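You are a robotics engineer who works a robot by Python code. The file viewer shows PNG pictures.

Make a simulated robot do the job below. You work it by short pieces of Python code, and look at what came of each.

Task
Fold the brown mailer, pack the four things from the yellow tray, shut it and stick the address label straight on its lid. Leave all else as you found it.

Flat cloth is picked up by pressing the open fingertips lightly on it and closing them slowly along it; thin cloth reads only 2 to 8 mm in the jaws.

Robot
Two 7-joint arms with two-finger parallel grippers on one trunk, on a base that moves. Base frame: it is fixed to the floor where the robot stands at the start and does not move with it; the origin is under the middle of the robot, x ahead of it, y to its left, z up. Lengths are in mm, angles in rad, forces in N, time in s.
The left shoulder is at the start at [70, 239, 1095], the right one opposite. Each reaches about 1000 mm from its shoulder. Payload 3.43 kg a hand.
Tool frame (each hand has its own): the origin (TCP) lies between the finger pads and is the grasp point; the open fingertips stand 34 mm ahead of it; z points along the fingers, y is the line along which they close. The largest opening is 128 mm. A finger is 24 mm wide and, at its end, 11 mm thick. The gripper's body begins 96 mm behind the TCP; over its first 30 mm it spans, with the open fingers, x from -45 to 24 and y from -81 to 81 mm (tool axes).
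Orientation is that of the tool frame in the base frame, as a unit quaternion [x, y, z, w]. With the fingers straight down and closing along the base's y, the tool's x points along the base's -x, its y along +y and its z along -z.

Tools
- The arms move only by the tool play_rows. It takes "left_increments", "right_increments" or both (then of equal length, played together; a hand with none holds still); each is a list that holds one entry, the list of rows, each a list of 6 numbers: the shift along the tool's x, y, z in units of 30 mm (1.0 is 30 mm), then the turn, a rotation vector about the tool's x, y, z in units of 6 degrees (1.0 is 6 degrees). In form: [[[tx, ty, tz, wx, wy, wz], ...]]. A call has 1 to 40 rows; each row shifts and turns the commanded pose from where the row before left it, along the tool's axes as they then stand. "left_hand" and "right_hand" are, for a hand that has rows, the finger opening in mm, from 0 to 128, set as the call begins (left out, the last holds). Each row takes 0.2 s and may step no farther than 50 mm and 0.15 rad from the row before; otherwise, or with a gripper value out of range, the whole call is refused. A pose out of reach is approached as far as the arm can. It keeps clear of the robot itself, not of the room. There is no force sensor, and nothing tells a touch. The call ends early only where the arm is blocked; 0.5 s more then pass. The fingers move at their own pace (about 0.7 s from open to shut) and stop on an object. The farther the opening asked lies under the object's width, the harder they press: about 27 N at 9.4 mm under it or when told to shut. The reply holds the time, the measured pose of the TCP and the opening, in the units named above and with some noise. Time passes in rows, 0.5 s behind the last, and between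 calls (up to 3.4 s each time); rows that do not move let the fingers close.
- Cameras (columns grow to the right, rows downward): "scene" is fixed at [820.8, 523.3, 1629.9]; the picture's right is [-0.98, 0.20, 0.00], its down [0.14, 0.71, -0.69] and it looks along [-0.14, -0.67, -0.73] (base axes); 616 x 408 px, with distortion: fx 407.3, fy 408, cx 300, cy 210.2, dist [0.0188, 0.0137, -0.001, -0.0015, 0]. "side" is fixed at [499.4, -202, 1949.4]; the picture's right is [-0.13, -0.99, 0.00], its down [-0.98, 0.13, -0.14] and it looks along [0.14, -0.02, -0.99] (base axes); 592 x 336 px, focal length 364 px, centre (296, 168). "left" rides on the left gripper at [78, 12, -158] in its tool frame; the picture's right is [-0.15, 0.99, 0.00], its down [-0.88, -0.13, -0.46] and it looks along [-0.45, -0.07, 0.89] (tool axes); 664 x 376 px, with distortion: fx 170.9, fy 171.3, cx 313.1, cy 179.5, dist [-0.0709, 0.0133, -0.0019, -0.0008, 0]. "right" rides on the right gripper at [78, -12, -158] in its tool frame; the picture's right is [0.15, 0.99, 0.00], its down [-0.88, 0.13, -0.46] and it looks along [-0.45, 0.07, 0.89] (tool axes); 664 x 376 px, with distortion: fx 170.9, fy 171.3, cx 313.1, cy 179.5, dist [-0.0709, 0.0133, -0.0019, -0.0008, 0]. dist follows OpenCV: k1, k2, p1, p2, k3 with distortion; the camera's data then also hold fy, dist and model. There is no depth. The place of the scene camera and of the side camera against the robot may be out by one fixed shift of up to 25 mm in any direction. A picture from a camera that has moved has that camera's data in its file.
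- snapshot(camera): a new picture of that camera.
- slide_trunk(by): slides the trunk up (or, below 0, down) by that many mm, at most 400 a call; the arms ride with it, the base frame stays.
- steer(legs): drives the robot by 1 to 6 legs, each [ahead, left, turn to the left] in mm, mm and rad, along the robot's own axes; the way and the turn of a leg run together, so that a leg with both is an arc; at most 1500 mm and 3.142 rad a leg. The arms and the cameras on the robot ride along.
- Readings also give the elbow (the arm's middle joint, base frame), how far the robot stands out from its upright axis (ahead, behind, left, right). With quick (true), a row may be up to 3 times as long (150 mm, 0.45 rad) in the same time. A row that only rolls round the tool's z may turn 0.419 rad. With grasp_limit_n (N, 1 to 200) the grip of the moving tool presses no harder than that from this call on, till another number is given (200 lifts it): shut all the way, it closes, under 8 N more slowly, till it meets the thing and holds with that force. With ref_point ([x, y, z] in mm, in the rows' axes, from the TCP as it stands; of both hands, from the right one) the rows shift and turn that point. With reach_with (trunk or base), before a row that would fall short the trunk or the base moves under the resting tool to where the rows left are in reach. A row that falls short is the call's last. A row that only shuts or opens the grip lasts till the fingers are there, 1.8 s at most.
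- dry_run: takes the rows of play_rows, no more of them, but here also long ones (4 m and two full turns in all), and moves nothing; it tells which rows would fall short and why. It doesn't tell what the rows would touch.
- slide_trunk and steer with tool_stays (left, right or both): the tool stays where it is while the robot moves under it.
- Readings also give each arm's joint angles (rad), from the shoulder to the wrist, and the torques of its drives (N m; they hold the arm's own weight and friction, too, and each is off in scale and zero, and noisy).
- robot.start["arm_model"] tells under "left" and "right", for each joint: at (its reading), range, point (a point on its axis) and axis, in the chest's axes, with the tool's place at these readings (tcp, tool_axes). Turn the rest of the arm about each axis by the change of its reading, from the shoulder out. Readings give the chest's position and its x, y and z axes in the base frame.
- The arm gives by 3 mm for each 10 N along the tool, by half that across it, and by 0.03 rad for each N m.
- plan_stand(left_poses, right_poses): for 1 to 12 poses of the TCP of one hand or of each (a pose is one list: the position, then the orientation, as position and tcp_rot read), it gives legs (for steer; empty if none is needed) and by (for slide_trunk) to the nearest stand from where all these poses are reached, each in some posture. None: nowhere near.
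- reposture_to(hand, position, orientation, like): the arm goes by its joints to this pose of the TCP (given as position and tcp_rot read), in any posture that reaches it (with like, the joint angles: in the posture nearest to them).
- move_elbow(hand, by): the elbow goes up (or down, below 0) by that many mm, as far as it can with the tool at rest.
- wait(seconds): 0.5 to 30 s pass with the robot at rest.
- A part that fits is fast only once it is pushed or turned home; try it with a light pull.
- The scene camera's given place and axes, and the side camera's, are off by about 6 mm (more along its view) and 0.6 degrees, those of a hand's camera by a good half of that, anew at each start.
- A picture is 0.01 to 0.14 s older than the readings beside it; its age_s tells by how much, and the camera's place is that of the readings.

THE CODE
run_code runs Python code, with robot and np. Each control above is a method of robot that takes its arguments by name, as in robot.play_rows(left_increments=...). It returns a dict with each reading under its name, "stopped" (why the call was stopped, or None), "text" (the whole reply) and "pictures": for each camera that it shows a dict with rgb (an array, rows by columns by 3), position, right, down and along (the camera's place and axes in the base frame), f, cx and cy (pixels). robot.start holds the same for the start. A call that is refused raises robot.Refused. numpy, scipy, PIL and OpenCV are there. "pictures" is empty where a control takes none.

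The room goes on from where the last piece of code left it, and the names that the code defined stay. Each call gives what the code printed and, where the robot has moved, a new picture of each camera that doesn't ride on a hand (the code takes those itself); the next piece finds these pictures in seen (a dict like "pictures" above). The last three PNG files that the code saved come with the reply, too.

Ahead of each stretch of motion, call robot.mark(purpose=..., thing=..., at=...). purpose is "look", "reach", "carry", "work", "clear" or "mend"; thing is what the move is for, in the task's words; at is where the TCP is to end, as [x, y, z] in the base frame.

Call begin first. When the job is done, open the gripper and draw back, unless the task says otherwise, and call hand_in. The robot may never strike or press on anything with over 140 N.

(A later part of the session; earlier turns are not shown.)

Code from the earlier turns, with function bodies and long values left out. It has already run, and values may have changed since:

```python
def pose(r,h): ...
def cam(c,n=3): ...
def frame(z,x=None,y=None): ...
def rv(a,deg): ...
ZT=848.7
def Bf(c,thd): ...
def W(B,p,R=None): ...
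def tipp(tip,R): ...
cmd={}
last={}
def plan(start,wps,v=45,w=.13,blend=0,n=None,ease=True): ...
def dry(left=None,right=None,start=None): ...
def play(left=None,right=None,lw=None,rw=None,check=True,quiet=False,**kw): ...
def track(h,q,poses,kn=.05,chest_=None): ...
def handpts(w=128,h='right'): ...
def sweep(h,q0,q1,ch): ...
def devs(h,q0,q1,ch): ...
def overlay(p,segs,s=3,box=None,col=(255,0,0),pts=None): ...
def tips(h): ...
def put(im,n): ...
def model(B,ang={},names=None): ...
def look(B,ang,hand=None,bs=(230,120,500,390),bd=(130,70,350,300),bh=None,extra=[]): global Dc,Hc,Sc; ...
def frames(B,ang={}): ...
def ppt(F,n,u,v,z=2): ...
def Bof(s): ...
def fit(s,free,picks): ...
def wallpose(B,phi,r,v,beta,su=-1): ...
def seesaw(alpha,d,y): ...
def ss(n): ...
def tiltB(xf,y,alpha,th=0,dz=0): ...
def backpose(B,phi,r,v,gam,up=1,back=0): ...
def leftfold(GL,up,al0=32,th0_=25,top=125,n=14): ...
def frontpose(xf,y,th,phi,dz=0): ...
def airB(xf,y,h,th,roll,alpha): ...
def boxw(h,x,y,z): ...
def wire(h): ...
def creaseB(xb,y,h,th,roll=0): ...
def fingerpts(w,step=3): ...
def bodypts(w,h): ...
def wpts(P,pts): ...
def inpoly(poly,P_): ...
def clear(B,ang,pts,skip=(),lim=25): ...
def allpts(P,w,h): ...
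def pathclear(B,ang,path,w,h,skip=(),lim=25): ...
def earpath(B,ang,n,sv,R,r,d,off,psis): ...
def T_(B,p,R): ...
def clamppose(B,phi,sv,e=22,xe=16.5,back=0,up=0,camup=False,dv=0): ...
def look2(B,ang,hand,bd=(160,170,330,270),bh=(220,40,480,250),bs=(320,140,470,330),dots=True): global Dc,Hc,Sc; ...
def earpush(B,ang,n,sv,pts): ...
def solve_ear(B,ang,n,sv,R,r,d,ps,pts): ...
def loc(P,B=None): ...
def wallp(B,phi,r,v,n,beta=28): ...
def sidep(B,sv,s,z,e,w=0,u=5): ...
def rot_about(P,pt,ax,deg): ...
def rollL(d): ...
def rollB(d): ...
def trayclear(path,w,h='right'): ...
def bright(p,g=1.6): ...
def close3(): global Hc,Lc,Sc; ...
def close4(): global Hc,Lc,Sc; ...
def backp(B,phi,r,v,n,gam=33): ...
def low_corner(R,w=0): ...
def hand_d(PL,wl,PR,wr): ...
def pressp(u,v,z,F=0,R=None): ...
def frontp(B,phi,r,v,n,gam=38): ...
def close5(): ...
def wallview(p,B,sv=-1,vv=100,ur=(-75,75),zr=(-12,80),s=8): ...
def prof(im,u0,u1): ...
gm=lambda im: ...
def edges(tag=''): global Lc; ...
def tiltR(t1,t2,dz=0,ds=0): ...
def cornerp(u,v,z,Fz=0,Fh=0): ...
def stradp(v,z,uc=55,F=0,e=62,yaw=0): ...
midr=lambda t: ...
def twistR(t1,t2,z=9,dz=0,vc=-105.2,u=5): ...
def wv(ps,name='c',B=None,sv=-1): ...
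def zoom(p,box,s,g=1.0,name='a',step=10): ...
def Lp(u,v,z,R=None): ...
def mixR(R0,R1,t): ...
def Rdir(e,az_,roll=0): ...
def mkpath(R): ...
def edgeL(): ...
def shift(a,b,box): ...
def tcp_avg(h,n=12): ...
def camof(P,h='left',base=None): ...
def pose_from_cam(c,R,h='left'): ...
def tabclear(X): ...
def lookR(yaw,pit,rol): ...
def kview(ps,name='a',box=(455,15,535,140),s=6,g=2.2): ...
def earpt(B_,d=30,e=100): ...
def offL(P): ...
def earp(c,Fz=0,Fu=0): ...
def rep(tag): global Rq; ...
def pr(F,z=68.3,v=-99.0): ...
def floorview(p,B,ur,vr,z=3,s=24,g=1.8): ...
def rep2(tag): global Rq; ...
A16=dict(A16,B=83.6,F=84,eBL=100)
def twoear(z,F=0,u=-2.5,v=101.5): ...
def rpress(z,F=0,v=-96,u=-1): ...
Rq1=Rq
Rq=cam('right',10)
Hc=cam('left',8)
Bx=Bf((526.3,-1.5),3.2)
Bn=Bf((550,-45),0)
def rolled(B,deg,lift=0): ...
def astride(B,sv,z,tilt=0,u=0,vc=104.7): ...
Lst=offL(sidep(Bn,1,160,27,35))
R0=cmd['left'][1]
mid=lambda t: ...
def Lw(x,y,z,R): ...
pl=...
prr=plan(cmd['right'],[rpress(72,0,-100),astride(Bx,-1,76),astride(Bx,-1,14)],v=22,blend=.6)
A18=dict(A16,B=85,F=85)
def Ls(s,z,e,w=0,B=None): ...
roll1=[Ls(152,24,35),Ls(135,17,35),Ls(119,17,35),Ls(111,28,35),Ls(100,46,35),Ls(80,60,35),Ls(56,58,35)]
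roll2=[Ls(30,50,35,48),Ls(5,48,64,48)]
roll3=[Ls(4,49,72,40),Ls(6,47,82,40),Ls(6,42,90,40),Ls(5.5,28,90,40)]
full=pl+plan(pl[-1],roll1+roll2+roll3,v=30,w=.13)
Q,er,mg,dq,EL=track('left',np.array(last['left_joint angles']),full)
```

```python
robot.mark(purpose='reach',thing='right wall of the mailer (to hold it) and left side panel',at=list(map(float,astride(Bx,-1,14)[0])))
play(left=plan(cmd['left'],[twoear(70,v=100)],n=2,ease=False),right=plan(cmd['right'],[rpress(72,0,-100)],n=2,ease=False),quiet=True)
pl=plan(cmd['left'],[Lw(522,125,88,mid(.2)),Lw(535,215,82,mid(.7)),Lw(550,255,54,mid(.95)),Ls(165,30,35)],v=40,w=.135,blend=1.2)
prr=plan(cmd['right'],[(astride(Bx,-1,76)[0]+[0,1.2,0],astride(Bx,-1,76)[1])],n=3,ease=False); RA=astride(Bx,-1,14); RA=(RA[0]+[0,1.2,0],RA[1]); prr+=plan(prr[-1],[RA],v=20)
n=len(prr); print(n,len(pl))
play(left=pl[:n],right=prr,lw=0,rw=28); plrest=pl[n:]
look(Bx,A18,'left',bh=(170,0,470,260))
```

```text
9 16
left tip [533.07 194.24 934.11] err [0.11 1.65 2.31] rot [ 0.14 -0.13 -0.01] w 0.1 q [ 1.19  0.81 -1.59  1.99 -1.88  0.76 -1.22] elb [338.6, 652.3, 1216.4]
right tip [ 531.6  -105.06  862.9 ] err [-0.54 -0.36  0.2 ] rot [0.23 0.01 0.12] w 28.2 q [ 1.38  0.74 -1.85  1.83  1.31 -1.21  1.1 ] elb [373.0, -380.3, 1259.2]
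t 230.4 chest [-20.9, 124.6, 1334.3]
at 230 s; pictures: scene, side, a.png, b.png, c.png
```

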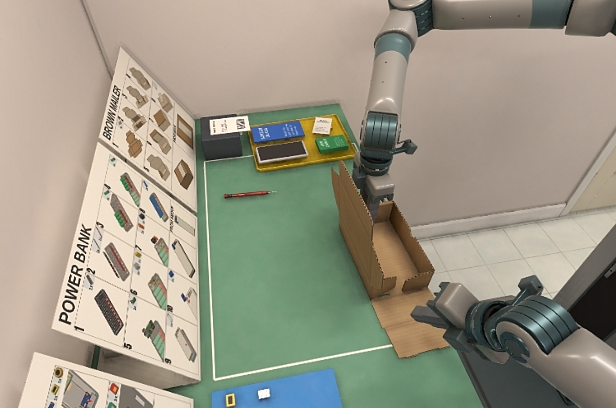

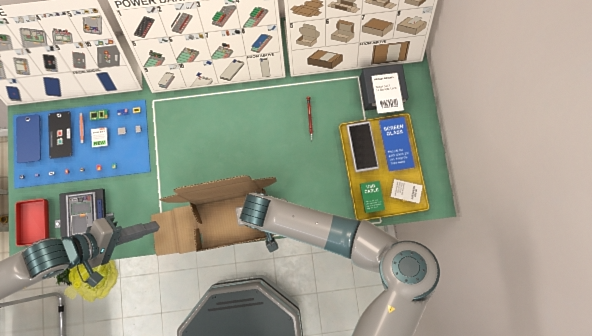

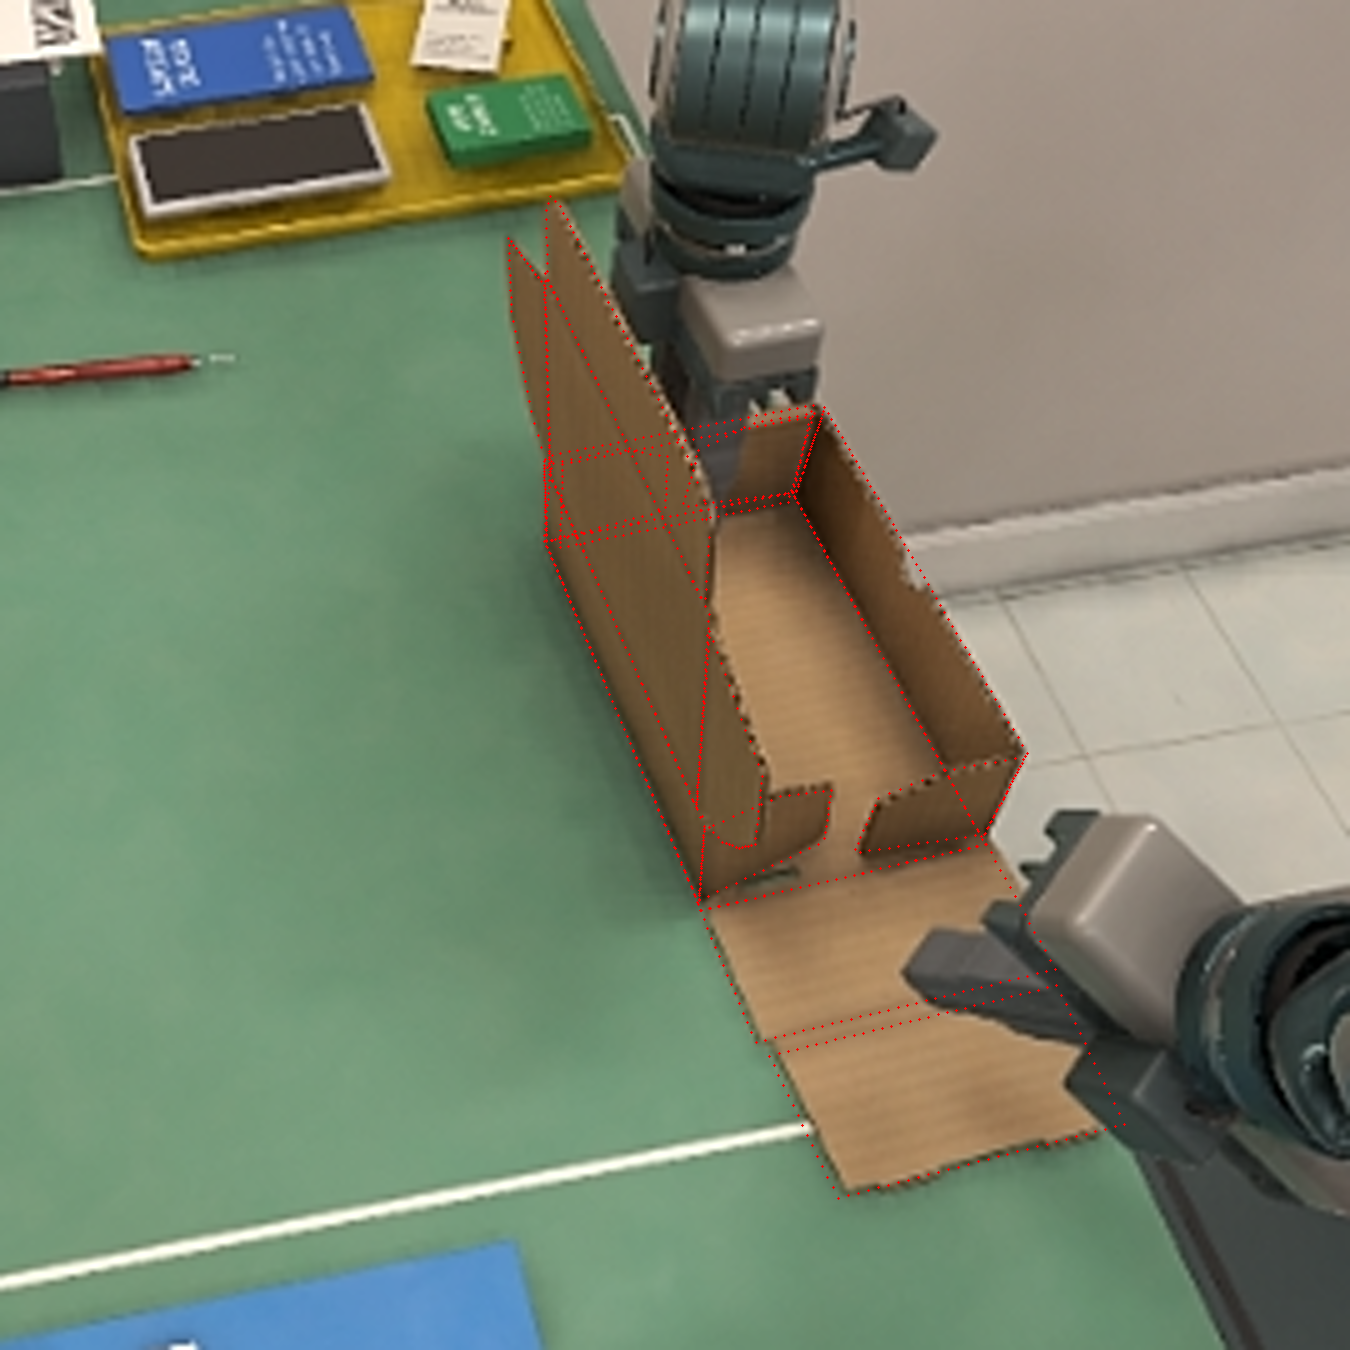

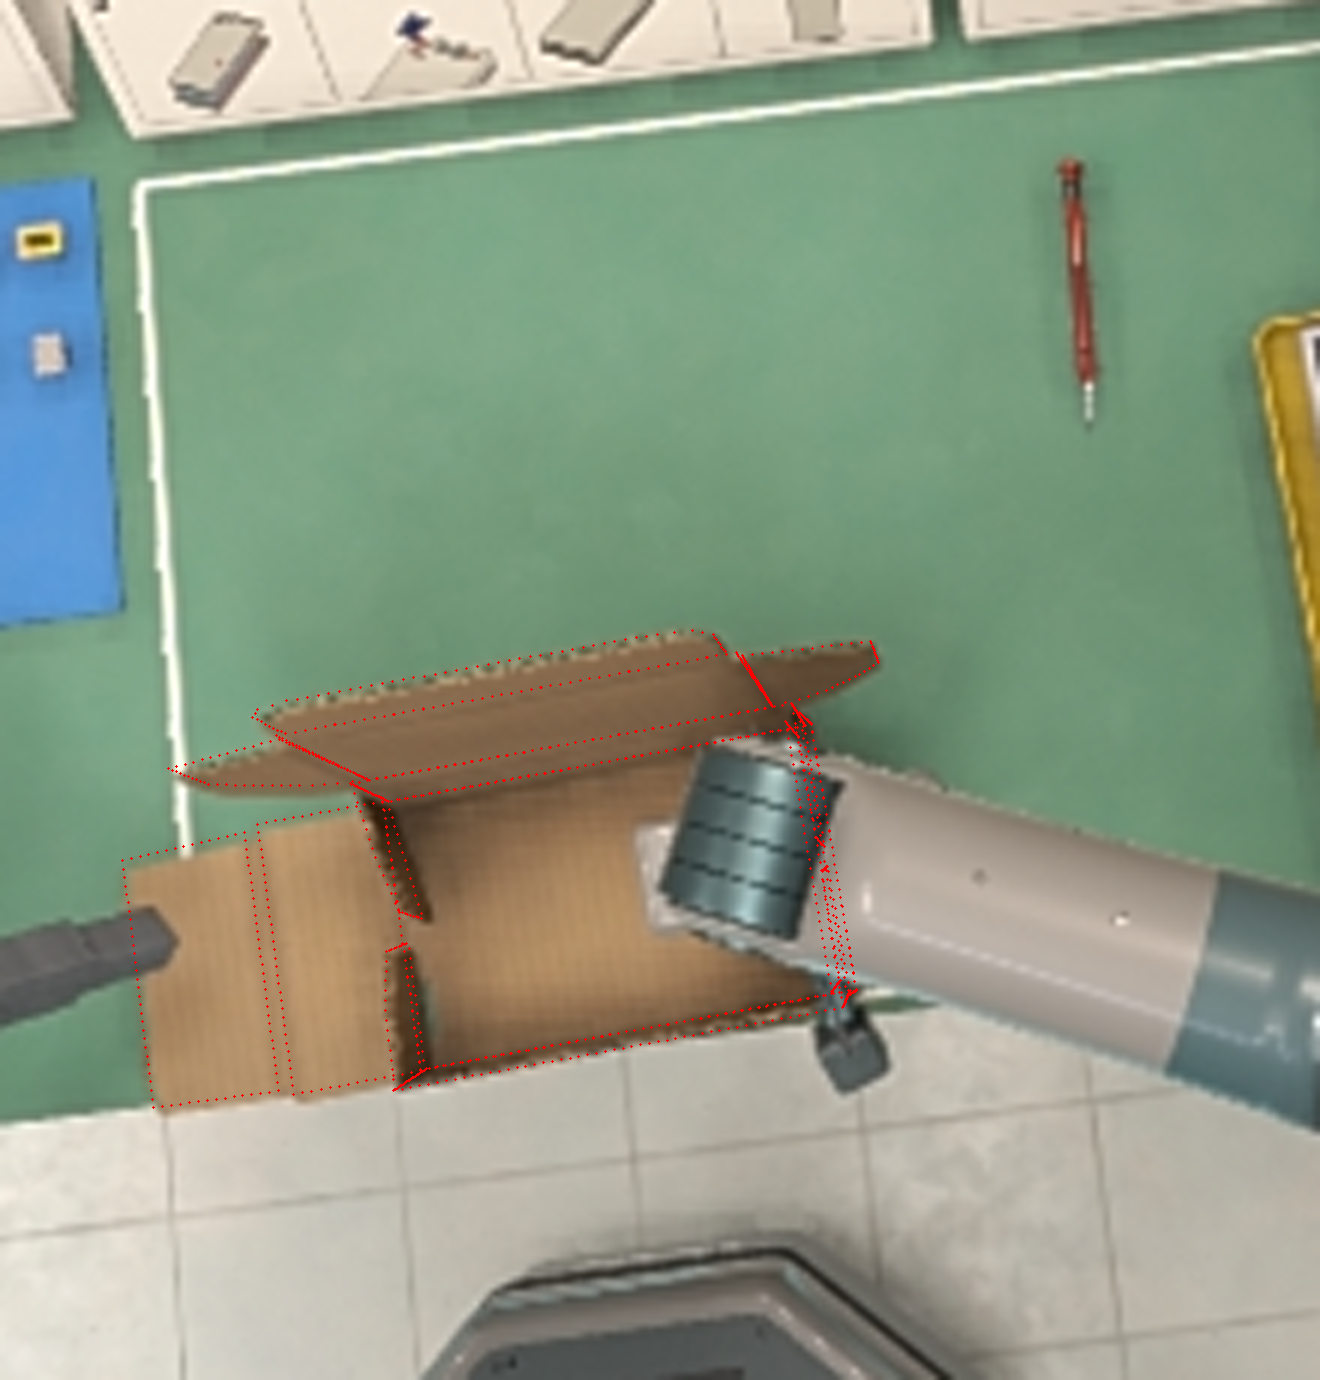

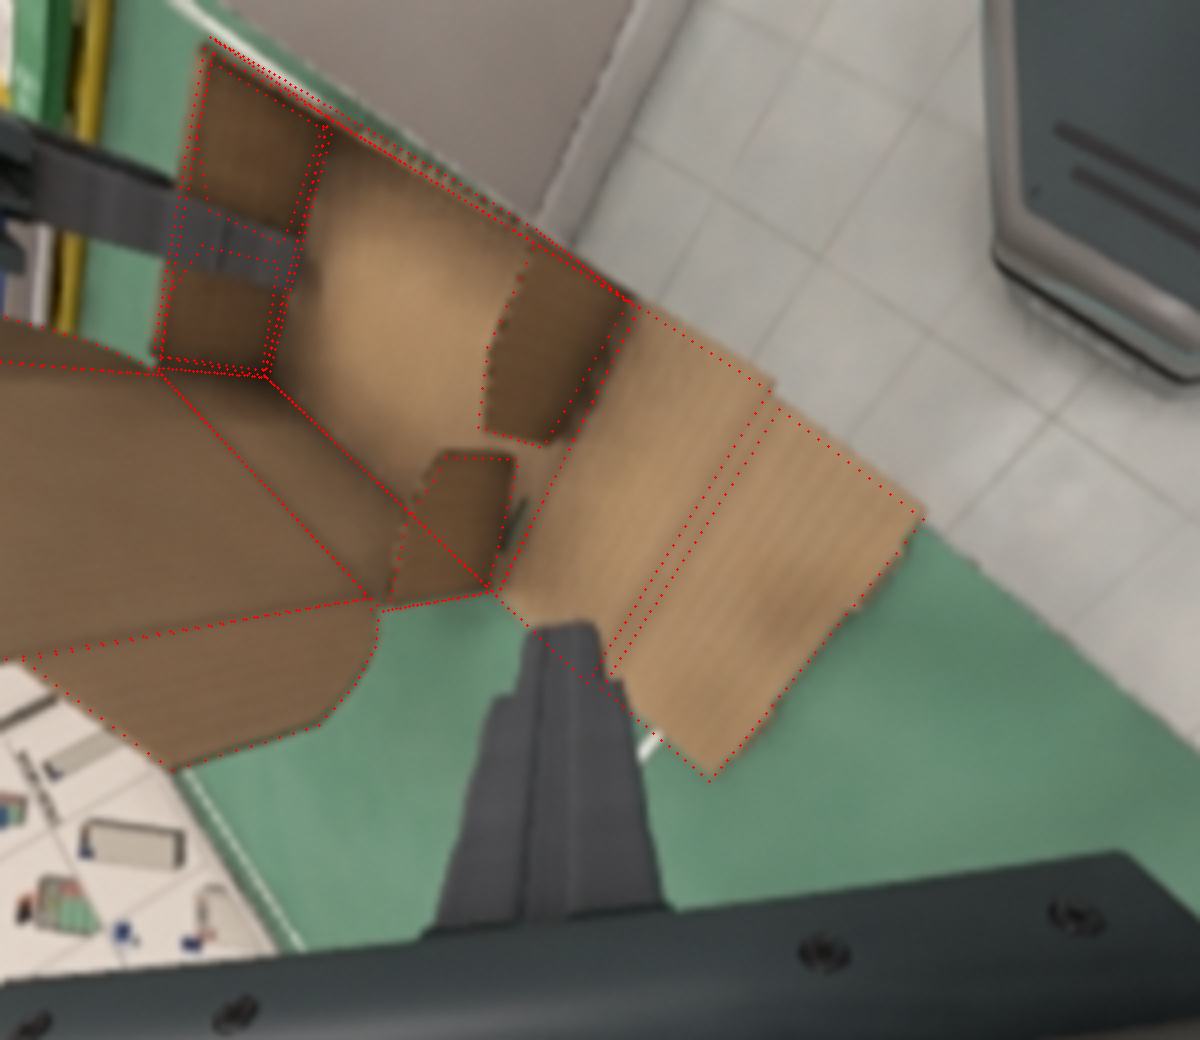

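```python
Bx=Bf((525.8,-2),3.3)
def Rhold(B):
    P=astride(B,-1,14,u=.3); return (P[0]+[0,1.0,0],P[1])
Bt=rolled(Bn,9.5)
Bpath=plan(Bx,[(Bx[0]+[2,-4,4],Bx[1]),rolled(Bn,5,4),Bt],v=18,w=.04,blend=1)
prr=[Rhold(B_) for B_ in Bpath]; print(len(prr),len(plrest))
pl2=plrest[3:]+[plrest[-1]]*(len(prr)-len(plrest[3:]))
print([clear(B_,A18,allpts(p,0,'left'),lim=20) for B_,p in zip(Bpath,pl2)])
robot.mark(purpose='work',thing='mailer: tip it to raise the left side panel',at=list(map(float,prr[-1][0])))
play(left=plrest[:3],right=[Rhold(Bx)]*3,rw=0,grasp_limit_n=200)
play(left=pl2,right=prr)
look(Bt,A18,'left',bs=(230,120,500,390),bd=(130,70,350,300),bh=(120,0,520,260))
```

```text
7 7
[{}, {}, {}, {}, {}, {}, {}]
left tip [541.49 231.83 923.19] err [0.58 2.03 3.01] rot [ 0.01 -0.07 -0.15] w 0.1 q [ 1.1   0.9  -1.54  1.84 -1.4   0.63 -2.13] elb [300.3, 680.1, 1203.2]
right tip [ 531.7  -104.66  862.7 ] err [-0.43  0.71  0.  ] rot [0.23 0.01 0.02] w 8.9 q [ 1.38  0.74 -1.85  1.83  1.31 -1.21  1.1 ] elb [371.5, -378.5, 1261.6]
t 231.5 chest [-21.1, 125.1, 1334.3]
left tip [553.11 228.26 880.34] err [0.2  1.95 2.3 ] rot [ 0.33  0.05 -0.15] w 0.1 q [ 0.92  0.81 -1.37  1.56 -1.05  0.79 -2.91] elb [301.7, 650.5, 1147.7]
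right tip [ 548.91 -152.01  863.25] err [-1.4  -0.81 -0.12] rot [-0.21  0.01 -0.11] w 8.9 q [ 1.33  0.88 -1.78  1.74  1.45 -1.08  0.87] elb [328.4, -426.0, 1259.1]
t 233.2 chest [-21.4, 124.7, 1333.9]
at 233 s; pictures: scene, side, a.png, b.png, c.png
```

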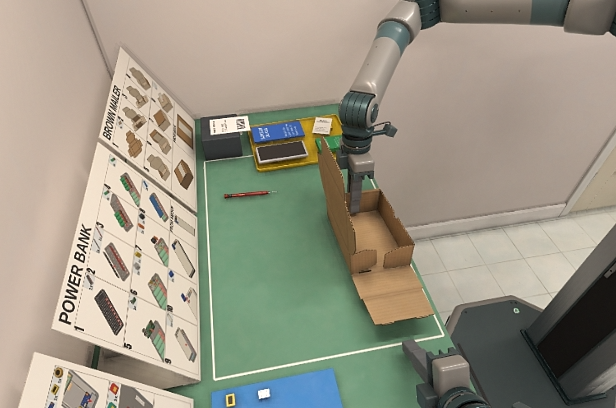

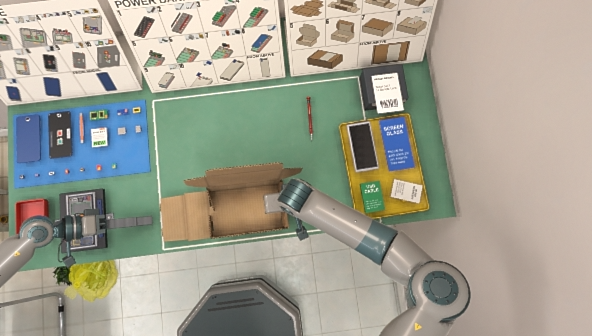

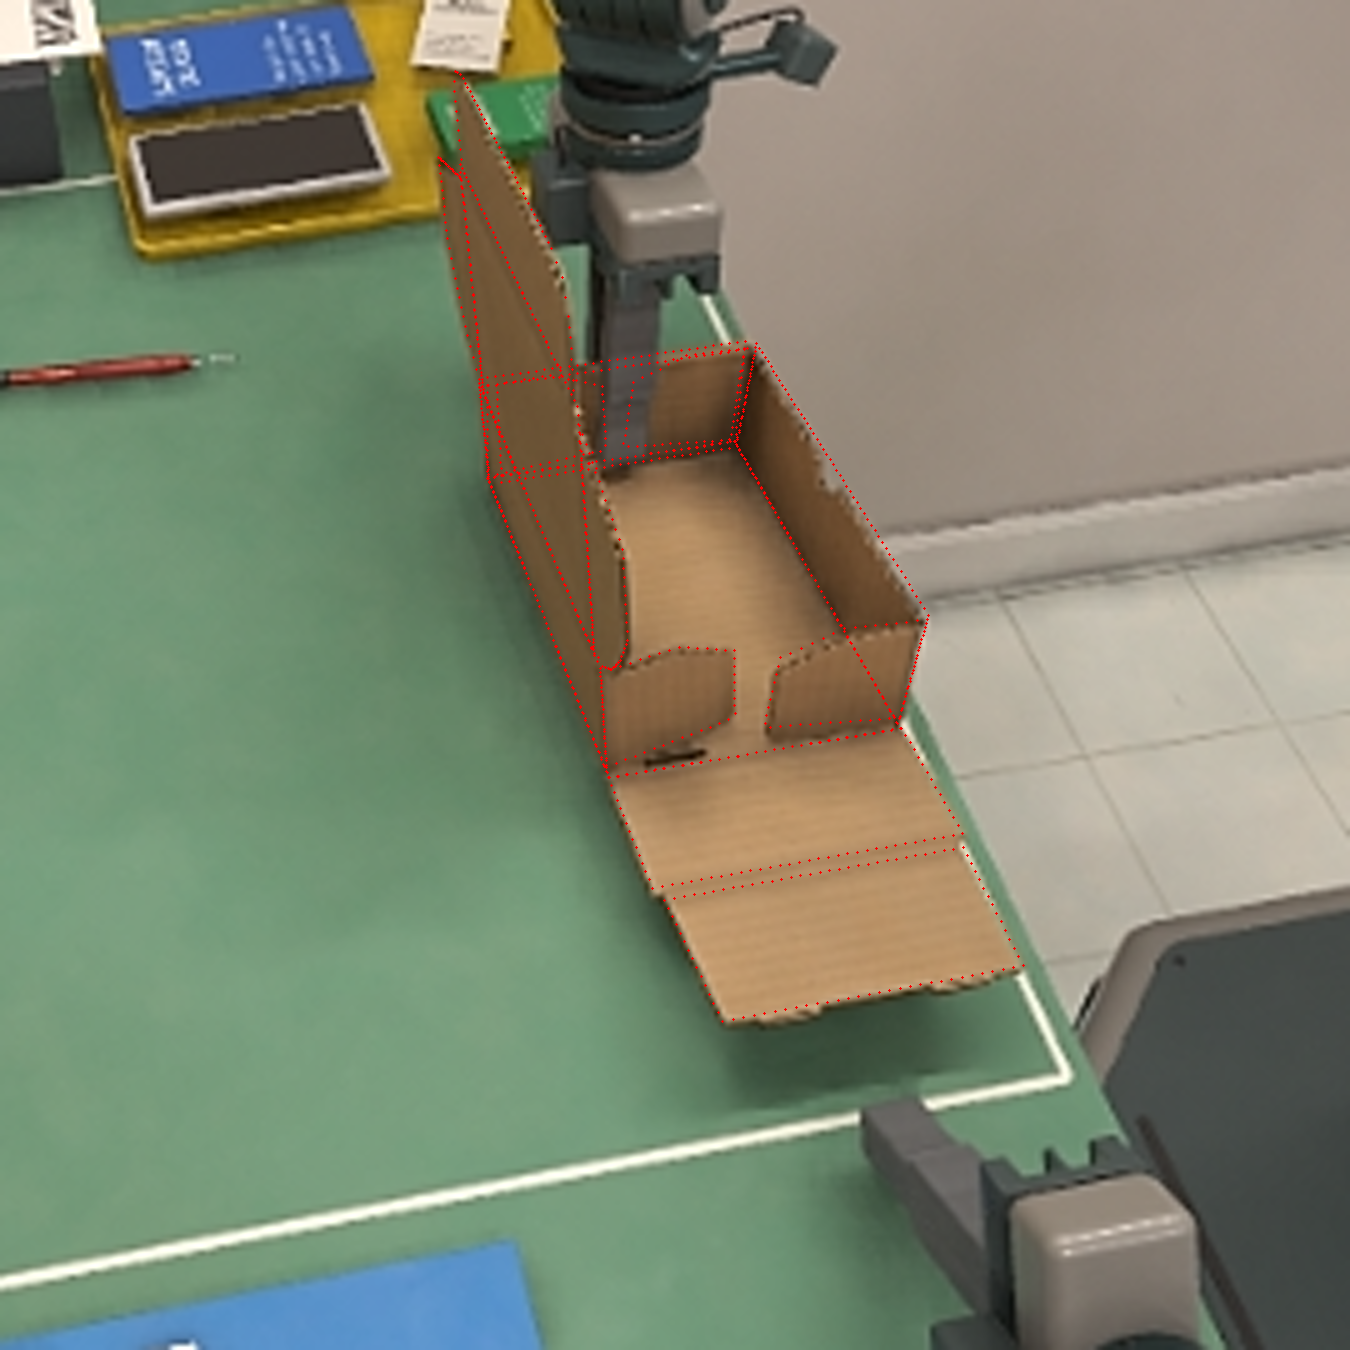

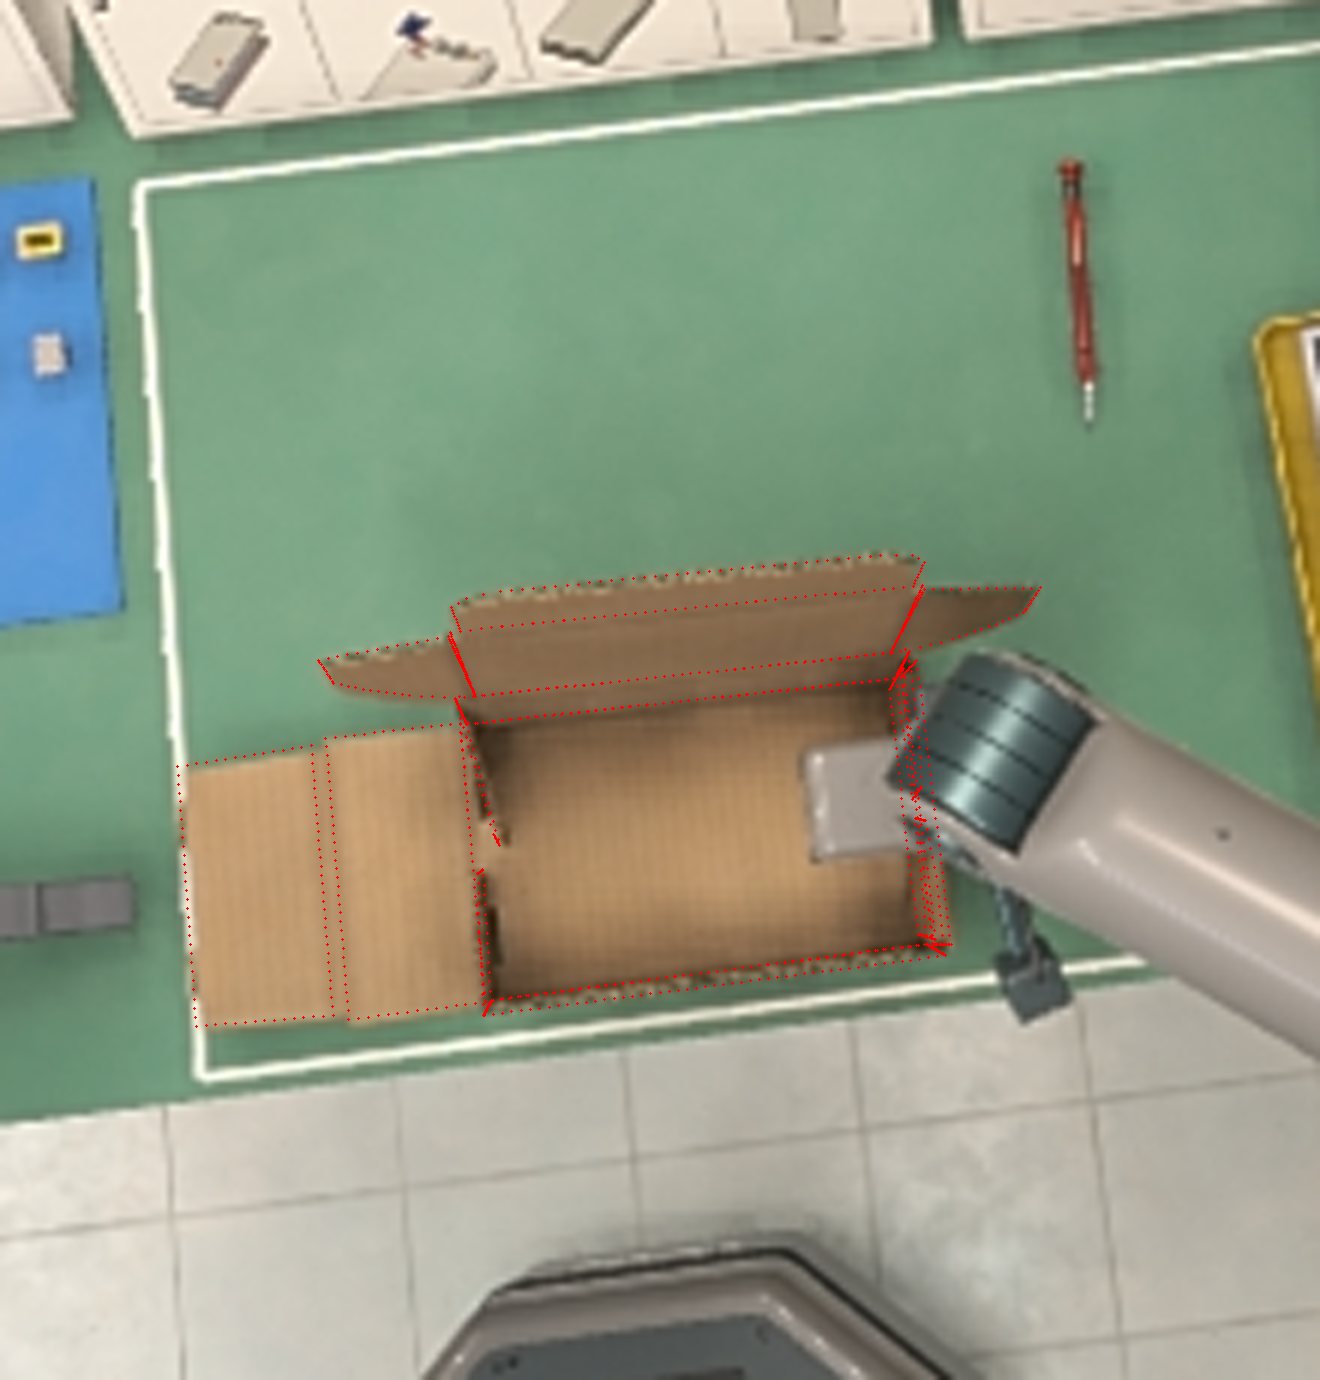

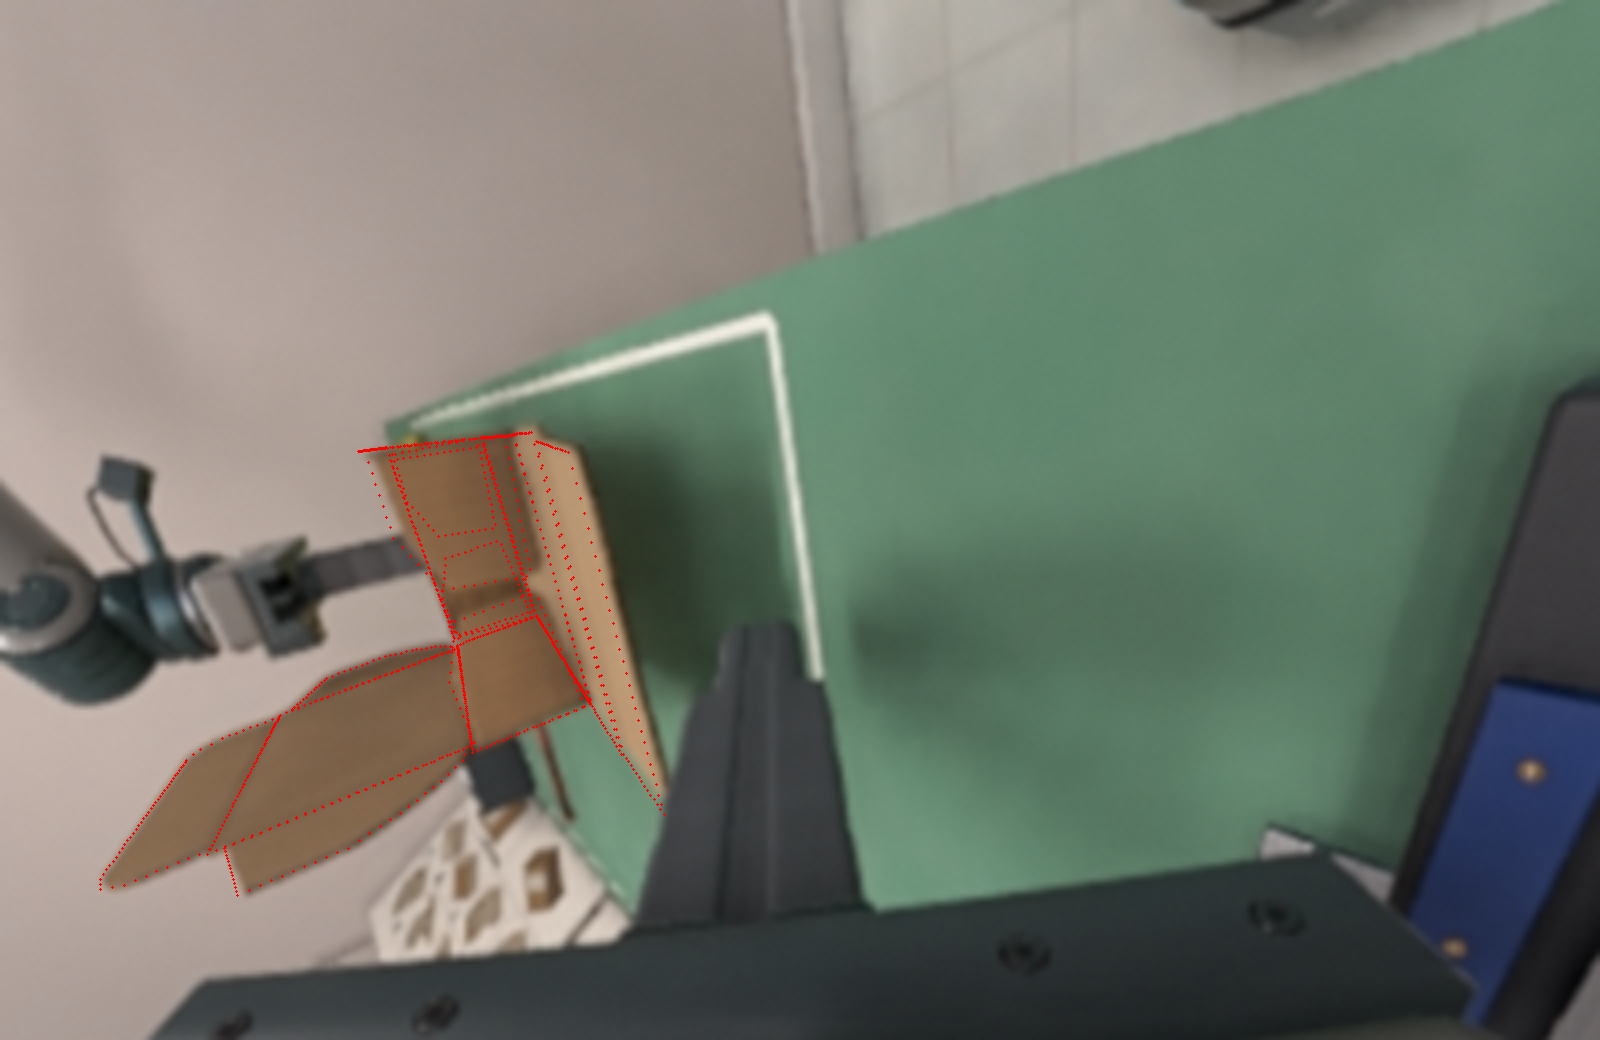

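```python
Bx=Bf((549.5,-45.5),0); Bn=Bx
def Rhold(B,tw=0,dz=0):
    P=astride(B,-1,14+dz,u=.8); return (P[0]+[0,1.5,0],rv(B[1][:,0],-tw)@P[1])
def Ls(s,z,e,w=0,B=None):
    P=sidep(B or Bx,1,s,z,e,w,u=3); return (P[0]+[0,-2.2,-1.8],P[1])
pa=plan(cmd['left'],[Ls(138,21,35),Ls(119,20,35),Ls(111,29,35),Ls(100,46,35),Ls(80,60,35),Ls(56,58,35)],v=13,blend=1)
n=len(pa); i0=[i for i,p in enumerate(pa) if loc(p)[1]<108.5+122][0]; print(n,i0)
prr=[cmd['right']]*i0+plan(cmd['right'],[Rhold(rolled(Bx,4.5)),Rhold(Bx),Rhold(Bx,1.6,-3)],n=n-i0)
robot.mark(purpose='work',thing='left side panel of the mailer',at=list(map(float,pa[-1][0])))
play(left=pa,right=prr)
look(Bx,dict(A18,oL=53),'right',bh=(280,40,620,300))
```

```text
12 4
left tip [553.46 121.56 906.64] err [0.9  4.65 1.9 ] rot [ 0.33 -0.31 -0.1 ] w 0.1 q [ 1.02  0.66 -1.48  1.64 -1.23  0.64 -2.62] elb [350.2, 601.3, 1152.5]
right tip [ 549.2  -150.88  863.2 ] err [-1.1 -1.7  3.5] rot [0.8 0.  0. ] w 8.9 q [ 1.38  0.79 -1.85  1.76  1.33 -1.21  1.04] elb [358.6, -395.9, 1263.5]
t 236.0 chest [-21.7, 125.2, 1333.8]
at 236 s; pictures: scene, side, a.png, b.png, c.png
```

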